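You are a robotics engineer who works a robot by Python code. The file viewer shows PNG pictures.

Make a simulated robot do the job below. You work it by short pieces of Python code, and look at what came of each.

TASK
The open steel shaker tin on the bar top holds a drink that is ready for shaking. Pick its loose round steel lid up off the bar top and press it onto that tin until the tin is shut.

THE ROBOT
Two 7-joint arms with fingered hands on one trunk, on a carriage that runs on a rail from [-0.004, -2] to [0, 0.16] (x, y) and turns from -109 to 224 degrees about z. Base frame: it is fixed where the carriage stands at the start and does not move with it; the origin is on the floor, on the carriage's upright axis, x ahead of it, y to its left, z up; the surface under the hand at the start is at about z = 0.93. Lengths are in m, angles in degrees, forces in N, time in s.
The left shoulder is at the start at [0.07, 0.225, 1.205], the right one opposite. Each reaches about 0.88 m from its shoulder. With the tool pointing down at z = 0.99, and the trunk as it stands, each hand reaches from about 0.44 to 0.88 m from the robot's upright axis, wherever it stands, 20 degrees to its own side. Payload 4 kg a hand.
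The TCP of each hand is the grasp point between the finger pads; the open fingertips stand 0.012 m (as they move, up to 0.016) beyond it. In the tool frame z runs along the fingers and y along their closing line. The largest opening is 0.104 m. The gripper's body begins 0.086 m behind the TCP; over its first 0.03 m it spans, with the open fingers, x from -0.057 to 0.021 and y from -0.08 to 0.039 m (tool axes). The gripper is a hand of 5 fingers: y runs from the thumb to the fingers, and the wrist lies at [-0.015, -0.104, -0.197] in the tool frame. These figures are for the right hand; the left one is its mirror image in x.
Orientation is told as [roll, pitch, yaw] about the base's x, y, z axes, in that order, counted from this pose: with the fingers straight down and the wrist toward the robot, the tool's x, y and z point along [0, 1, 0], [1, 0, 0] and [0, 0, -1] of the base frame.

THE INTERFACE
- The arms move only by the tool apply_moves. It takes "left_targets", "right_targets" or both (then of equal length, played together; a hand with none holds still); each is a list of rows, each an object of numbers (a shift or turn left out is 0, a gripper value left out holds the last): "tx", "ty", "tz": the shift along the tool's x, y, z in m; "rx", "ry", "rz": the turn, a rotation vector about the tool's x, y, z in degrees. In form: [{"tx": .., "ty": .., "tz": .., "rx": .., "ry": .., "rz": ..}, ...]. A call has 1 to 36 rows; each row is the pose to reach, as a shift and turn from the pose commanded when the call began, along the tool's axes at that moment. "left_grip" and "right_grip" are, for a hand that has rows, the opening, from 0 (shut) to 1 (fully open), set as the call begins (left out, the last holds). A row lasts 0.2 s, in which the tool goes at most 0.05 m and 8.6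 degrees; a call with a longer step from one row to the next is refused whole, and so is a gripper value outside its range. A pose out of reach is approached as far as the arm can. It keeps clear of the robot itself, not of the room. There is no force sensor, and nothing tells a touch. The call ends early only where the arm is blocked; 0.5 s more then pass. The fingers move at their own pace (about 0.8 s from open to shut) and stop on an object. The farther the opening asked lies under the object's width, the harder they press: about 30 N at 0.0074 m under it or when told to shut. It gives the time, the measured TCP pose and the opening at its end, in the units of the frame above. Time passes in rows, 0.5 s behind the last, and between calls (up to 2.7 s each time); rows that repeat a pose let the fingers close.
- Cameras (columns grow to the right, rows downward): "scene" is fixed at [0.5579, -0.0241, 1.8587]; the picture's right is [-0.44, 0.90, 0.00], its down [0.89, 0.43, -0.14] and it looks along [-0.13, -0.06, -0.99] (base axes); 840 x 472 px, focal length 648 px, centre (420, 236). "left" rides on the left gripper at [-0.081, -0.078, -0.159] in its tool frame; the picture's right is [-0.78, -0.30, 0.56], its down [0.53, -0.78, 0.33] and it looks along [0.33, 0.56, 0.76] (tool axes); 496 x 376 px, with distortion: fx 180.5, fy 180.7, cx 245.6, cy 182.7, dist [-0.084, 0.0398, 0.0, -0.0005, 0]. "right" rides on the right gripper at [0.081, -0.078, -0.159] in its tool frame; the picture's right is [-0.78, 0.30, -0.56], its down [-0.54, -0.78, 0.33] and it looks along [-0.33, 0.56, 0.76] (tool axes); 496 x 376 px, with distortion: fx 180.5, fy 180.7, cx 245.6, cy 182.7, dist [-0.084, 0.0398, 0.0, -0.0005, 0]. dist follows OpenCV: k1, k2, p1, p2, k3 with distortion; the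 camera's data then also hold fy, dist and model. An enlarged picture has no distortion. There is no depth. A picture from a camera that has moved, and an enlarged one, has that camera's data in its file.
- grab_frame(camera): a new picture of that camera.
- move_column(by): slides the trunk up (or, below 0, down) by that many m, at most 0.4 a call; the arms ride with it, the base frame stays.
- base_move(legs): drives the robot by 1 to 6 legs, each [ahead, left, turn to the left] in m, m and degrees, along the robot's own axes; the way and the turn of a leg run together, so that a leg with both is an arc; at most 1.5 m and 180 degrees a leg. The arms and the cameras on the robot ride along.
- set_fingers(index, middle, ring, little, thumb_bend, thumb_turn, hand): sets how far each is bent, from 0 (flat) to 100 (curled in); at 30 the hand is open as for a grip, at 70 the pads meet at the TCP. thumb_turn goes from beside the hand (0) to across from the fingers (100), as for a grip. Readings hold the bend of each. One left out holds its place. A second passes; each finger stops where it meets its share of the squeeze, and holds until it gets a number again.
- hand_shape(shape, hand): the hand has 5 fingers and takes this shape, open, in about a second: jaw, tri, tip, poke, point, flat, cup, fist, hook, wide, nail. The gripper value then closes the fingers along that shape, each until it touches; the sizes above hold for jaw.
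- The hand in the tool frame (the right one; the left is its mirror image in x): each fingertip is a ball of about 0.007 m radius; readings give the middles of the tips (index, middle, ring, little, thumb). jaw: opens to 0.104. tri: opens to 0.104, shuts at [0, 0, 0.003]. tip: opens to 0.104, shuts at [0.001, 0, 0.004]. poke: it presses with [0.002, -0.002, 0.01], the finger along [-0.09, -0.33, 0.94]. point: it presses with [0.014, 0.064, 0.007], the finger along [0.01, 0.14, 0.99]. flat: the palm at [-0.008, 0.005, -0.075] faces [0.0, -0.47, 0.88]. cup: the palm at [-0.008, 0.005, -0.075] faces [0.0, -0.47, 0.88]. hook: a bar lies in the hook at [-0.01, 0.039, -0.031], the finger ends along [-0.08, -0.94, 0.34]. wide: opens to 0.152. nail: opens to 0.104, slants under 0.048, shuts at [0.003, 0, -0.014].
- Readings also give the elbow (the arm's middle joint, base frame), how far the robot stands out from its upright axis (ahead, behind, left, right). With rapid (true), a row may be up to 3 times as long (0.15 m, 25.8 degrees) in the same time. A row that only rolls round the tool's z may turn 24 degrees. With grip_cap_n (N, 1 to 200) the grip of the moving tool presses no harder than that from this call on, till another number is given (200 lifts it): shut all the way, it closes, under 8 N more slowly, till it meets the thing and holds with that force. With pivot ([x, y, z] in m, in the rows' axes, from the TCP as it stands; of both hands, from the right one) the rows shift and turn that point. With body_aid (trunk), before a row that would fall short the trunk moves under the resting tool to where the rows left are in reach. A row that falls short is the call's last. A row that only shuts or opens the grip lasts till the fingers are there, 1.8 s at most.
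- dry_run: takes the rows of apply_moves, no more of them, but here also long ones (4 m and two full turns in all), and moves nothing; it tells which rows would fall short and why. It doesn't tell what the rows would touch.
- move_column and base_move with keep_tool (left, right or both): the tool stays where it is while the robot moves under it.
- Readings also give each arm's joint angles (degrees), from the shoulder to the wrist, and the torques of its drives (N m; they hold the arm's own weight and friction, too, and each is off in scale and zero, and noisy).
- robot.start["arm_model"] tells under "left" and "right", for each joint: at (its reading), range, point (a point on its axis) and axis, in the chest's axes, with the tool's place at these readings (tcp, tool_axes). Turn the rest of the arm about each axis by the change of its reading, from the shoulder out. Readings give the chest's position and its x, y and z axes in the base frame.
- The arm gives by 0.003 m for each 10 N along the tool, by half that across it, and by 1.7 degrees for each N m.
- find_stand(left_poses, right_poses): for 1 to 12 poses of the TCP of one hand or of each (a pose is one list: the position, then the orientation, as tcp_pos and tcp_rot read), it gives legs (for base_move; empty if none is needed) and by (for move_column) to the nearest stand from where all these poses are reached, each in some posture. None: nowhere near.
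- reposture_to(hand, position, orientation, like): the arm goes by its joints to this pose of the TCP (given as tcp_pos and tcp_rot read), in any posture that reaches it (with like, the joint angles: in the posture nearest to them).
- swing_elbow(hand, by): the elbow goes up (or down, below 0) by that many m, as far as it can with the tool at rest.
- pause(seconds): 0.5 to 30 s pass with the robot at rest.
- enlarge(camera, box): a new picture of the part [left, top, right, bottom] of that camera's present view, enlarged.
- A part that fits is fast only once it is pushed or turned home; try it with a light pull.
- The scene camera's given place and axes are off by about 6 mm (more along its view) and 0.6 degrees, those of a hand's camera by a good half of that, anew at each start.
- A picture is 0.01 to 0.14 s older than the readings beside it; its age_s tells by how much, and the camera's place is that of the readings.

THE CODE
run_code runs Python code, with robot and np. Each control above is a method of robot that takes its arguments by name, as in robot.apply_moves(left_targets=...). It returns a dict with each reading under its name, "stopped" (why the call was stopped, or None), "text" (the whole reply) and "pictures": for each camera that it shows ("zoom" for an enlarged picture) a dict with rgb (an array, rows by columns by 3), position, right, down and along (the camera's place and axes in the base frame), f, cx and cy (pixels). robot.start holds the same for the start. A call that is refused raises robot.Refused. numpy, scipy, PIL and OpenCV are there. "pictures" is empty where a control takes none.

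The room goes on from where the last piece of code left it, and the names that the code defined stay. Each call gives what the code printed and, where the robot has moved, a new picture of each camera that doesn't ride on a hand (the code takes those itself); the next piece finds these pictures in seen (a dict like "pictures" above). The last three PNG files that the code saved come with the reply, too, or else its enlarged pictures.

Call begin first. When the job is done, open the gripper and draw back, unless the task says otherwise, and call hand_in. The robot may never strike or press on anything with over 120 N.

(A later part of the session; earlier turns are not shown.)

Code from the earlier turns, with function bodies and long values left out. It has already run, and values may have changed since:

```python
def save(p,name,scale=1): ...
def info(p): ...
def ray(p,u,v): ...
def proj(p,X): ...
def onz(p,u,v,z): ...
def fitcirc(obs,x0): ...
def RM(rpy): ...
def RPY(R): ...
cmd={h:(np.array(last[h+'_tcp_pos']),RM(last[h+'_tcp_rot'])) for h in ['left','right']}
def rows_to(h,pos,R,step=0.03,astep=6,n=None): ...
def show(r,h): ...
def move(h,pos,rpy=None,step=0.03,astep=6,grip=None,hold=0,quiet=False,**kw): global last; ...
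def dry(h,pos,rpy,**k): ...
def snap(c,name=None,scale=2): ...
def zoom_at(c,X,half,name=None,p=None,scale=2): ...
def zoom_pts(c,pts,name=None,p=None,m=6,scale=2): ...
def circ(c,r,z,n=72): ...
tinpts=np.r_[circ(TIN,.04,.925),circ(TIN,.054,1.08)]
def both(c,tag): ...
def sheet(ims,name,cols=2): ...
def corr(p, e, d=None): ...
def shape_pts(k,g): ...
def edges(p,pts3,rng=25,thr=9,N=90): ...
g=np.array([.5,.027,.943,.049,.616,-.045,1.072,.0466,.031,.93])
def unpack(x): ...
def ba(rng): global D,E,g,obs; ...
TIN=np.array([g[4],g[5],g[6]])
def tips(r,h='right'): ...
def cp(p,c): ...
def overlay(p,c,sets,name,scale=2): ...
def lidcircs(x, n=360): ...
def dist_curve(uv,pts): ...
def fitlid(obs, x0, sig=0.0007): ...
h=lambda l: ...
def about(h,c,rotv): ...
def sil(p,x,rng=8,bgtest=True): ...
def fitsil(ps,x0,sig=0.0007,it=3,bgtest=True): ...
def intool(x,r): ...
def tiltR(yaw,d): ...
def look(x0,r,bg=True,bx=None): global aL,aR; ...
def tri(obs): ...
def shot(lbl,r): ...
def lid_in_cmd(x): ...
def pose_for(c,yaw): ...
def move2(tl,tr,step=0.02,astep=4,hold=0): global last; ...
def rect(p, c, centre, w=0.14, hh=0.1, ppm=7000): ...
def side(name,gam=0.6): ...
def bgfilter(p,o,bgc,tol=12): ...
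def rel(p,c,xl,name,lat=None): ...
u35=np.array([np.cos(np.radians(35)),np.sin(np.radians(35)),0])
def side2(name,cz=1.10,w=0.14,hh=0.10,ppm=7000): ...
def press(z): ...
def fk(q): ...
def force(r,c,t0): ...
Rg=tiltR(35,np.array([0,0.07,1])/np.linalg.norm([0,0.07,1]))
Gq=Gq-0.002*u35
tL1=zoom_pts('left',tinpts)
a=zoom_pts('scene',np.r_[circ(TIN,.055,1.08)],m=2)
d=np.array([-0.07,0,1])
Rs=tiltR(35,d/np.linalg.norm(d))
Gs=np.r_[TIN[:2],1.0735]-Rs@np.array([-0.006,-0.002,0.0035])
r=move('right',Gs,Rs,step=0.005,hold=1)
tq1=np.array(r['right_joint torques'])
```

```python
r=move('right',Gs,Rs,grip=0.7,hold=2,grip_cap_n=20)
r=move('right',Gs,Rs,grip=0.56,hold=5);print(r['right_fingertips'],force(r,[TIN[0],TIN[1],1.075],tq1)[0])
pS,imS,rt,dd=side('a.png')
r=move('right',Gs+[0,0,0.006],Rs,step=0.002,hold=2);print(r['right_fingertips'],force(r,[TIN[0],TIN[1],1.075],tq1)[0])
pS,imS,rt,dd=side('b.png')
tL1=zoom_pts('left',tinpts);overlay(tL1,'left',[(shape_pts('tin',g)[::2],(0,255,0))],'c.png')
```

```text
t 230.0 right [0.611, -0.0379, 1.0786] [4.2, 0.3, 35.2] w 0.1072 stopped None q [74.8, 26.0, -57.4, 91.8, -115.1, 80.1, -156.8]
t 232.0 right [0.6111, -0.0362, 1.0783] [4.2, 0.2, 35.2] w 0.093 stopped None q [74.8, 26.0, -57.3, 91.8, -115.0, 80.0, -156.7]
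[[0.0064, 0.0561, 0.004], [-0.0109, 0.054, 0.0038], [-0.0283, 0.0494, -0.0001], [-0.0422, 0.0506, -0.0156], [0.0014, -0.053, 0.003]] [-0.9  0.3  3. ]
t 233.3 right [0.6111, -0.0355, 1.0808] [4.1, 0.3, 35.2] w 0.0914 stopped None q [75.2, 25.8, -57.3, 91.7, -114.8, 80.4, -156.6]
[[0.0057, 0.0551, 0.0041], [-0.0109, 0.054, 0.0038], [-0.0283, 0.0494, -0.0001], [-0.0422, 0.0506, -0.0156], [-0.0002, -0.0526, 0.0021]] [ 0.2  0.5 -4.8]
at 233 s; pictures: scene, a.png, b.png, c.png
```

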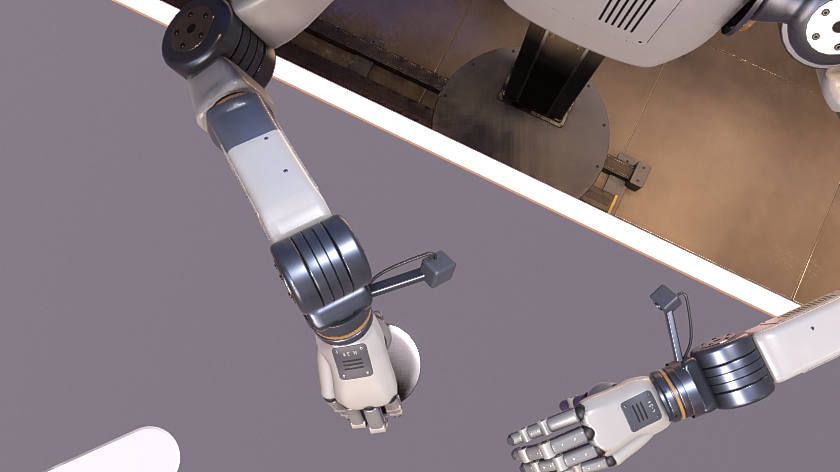

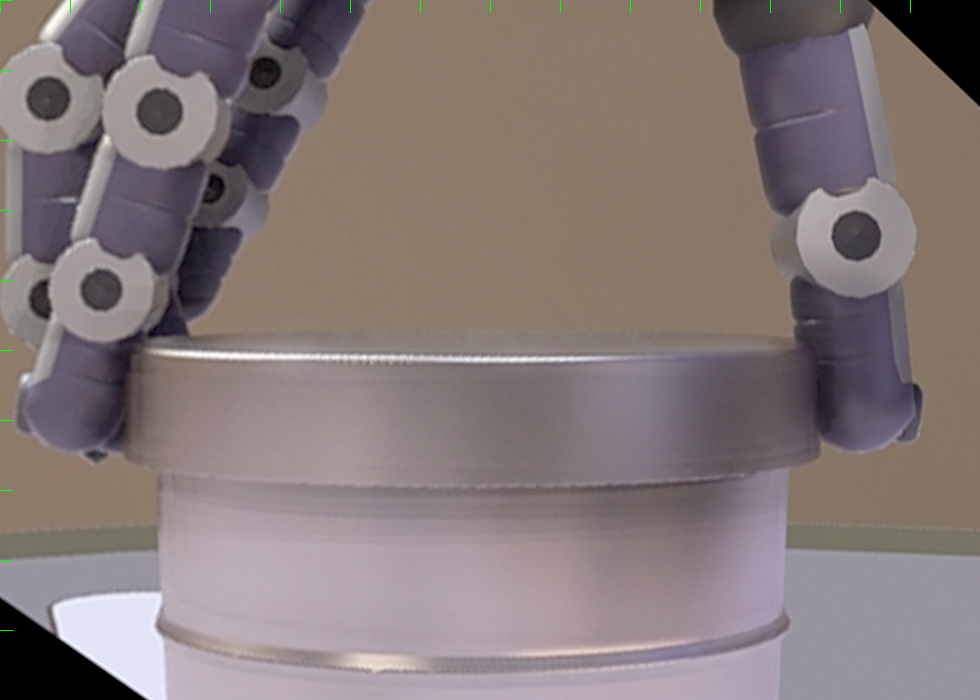

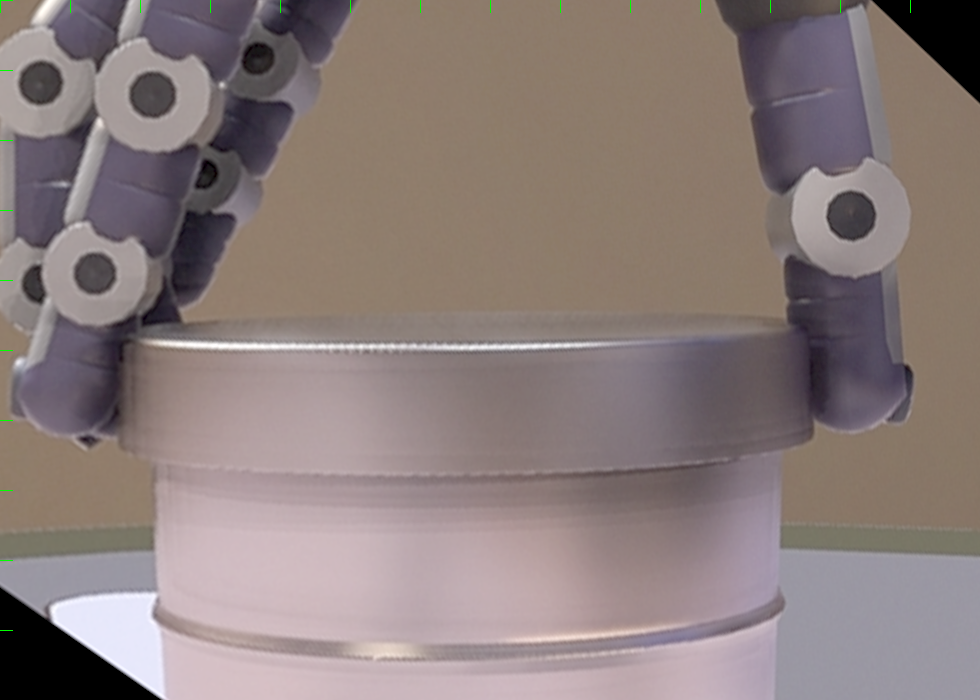

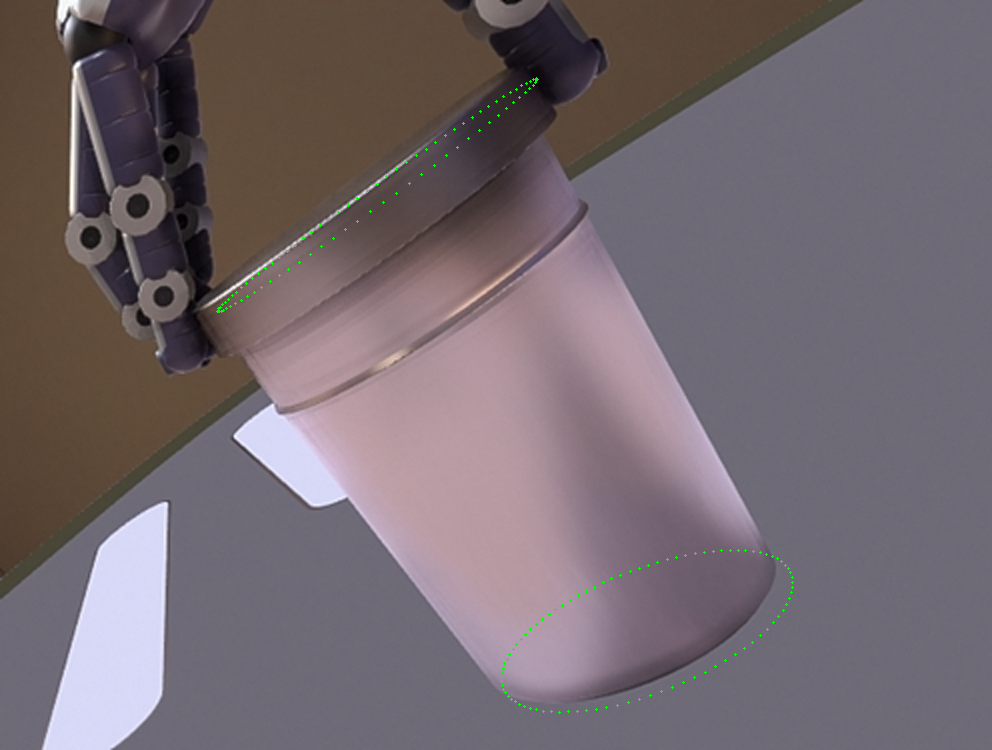

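```python
r=move('right',Gs+[0,0,0.0005],Rs,step=0.0015,hold=2);print(force(r,[TIN[0],TIN[1],1.075],tq1)[0])
r=move('right',Gs+[0,0,0.0005],Rs,grip=0.8,hold=4);print(r['right_fingertips'])
r=move('right',Gs+[0,0,0.08],Rs,step=0.012)
r=move('right',[0.55,-0.21,1.19],[0,0,20],step=0.025,grip=1,grip_cap_n=200)
r=robot.pause(seconds=2)
pS,imS,rt,dd=side('a.png')
tL1=zoom_pts('left',tinpts);tR=zoom_pts('right',np.r_[tinpts,circ(TIN,.055,1.09)])
sheet([tL1['rgb'],tR['rgb']],'b.png')
rel(tR,'right',np.r_[TIN[:2],1.0794,0,0],'c.png')
```

```text
t 234.6 right [0.6118, -0.0359, 1.079] [4.1, 0.2, 35.2] w 0.0901 stopped None q [74.9, 26.0, -57.4, 91.8, -115.1, 80.0, -156.7]
[-0.5  0.  -0.6]
t 236.8 right [0.6117, -0.0359, 1.0791] [4.1, 0.3, 35.2] w 0.1219 stopped None q [75.0, 26.0, -57.4, 91.7, -115.0, 80.1, -156.7]
[[0.0065, 0.0681, -0.002], [-0.0111, 0.0678, 0.0], [-0.0271, 0.0694, -0.0059], [-0.0425, 0.064, -0.0243], [0.0003, -0.0684, -0.0042]]
t 238.7 right [0.6119, -0.0388, 1.1563] [4.1, 0.3, 35.2] w 0.1219 stopped None q [83.2, 23.3, -54.3, 87.3, -110.3, 86.9, -157.4]
t 240.9 right [0.5512, -0.2106, 1.1906] [0.0, 0.1, 20.2] w 0.1519 stopped None q [82.4, 47.5, -47.0, 106.1, -106.1, 96.4, -150.1]
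lid-tin mm [0.64 0.1 ] along rt -0.57 along dd 0.31 camshift [-0.8  0.2 -2.7] 109 81 0.4
at 243 s; pictures: scene, a.png, b.png, c.png
```

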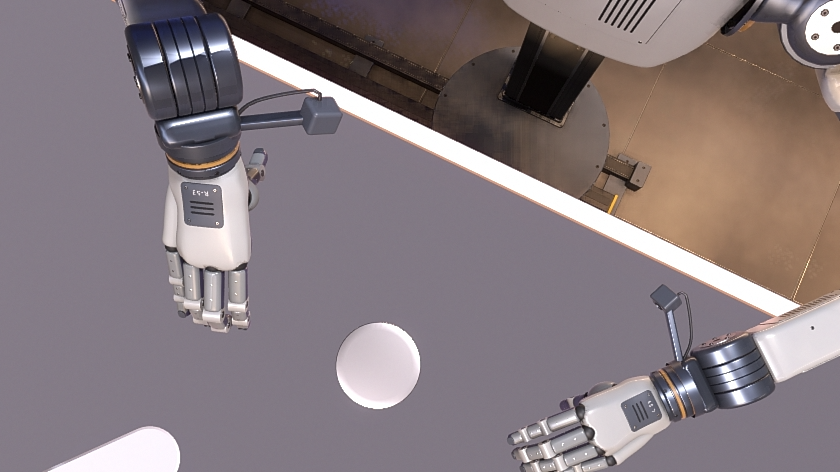

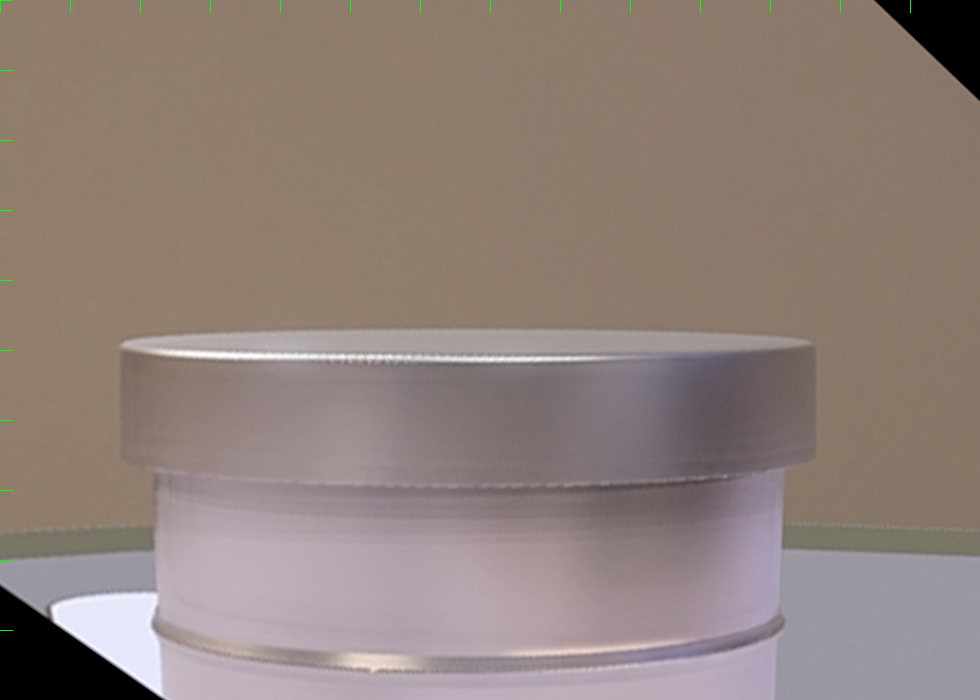

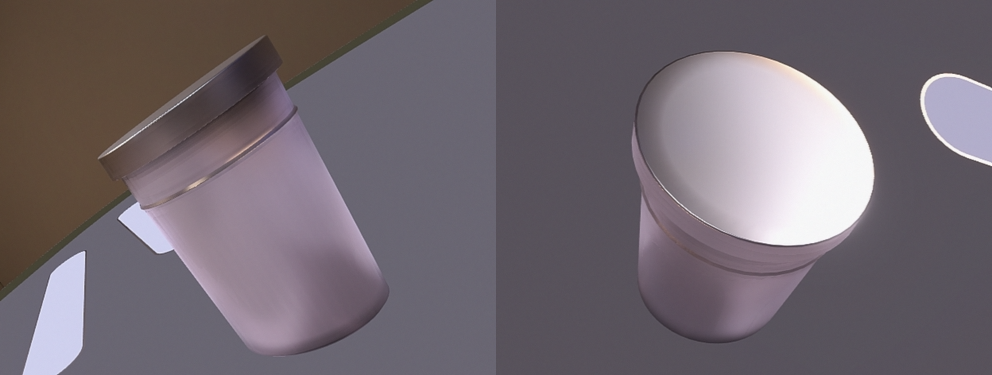

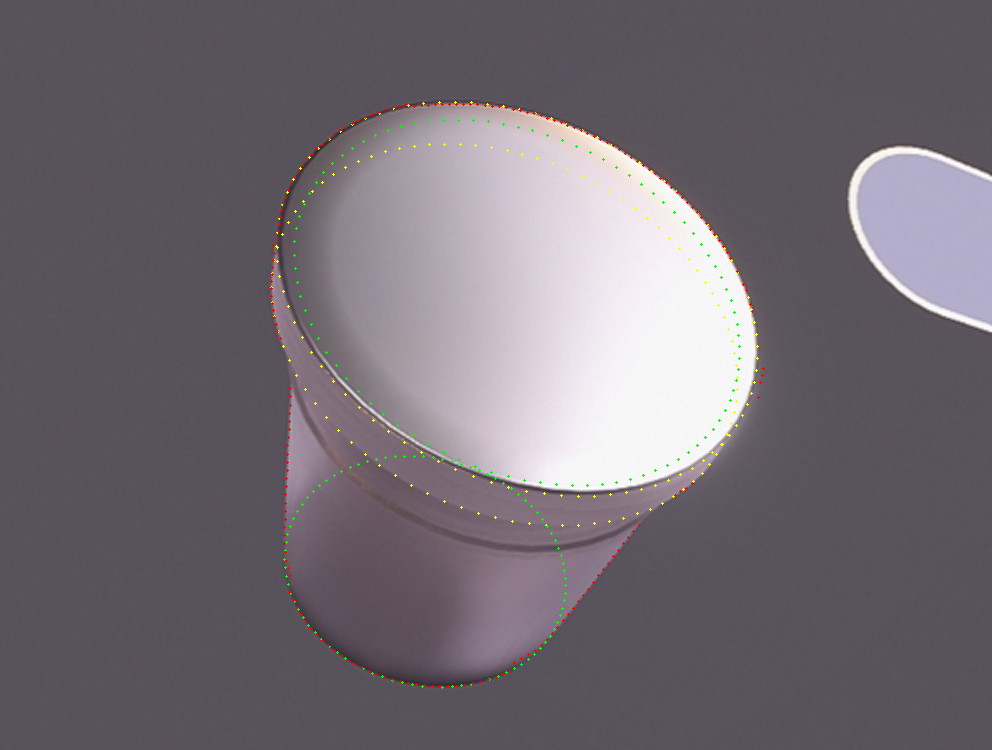

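```python
r=move('left',[0.55,0.20,1.12],[0,-35,-32],step=0.02)
r=move('left',[0.53,0.20,1.17],[0,-8,-5],step=0.02,astep=5)
p=snap('left');overlay(p,'left',[(np.array([[0.6988,0.329,0.93]]),(0,255,0))],'a.png')
save(robot.enlarge(camera='scene',box=[290,240,540,440])['pictures']['zoom'],'b.png')
```

```text
t 244.5 left [0.549, 0.2012, 1.1203] [-0.2, -34.9, -31.9] w 0.1034 stopped None q [43.4, 68.2, -33.8, 126.7, 57.8, -40.4, 26.3]
t 246.5 left [0.5291, 0.1999, 1.1714] [-0.2, -7.7, -4.9] w 0.1034 stopped None q [74.9, 47.4, -42.8, 121.1, 58.9, -101.5, 50.2]
at 247 s; pictures: scene, a.png, b.png
```

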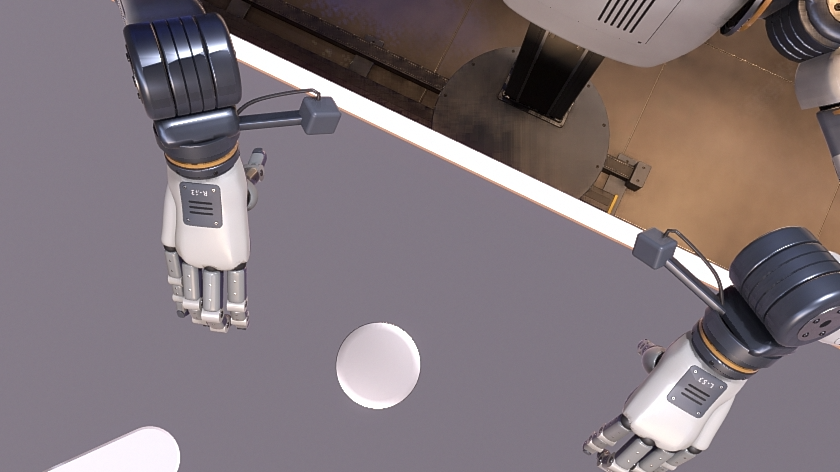

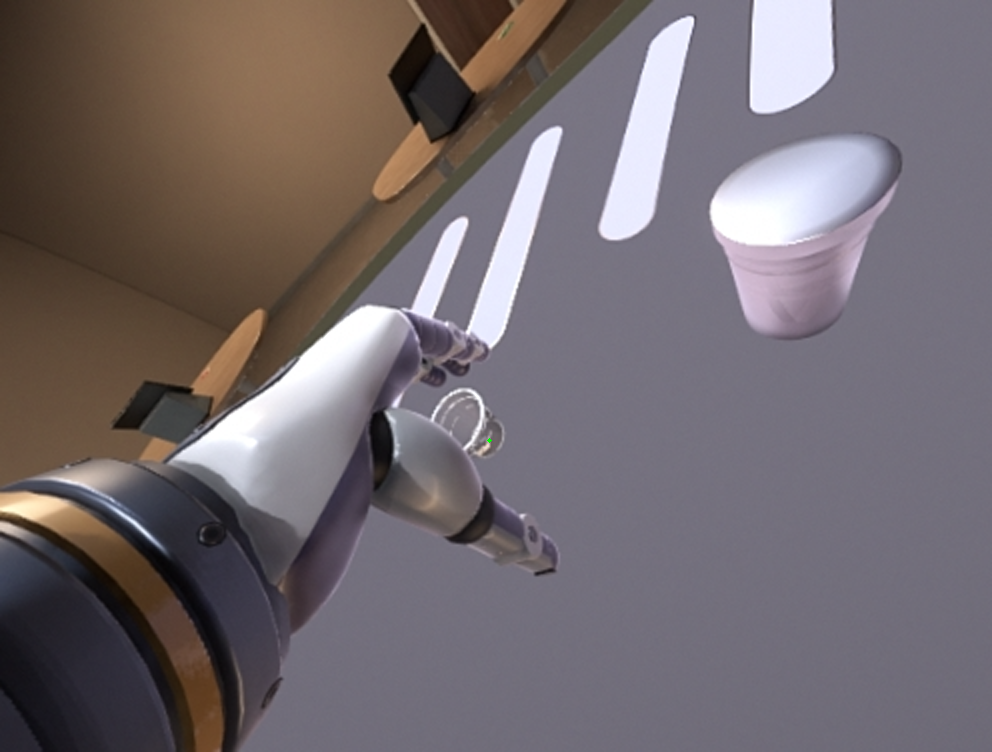

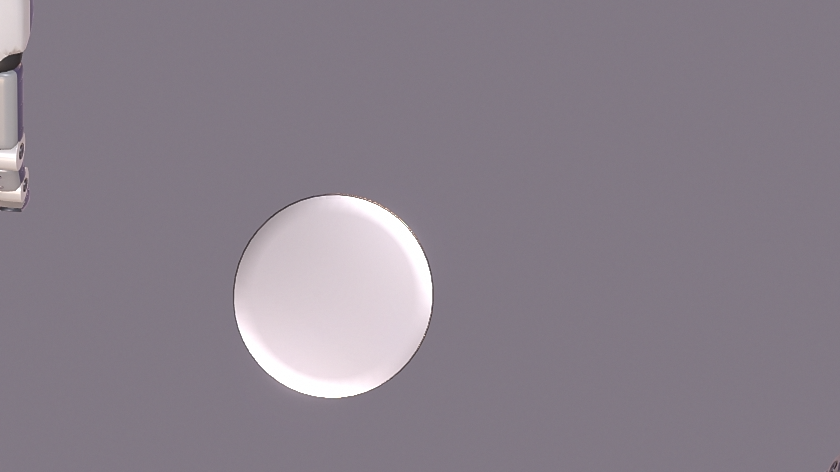

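Request:
hand_in()

```text
Handed in.
```

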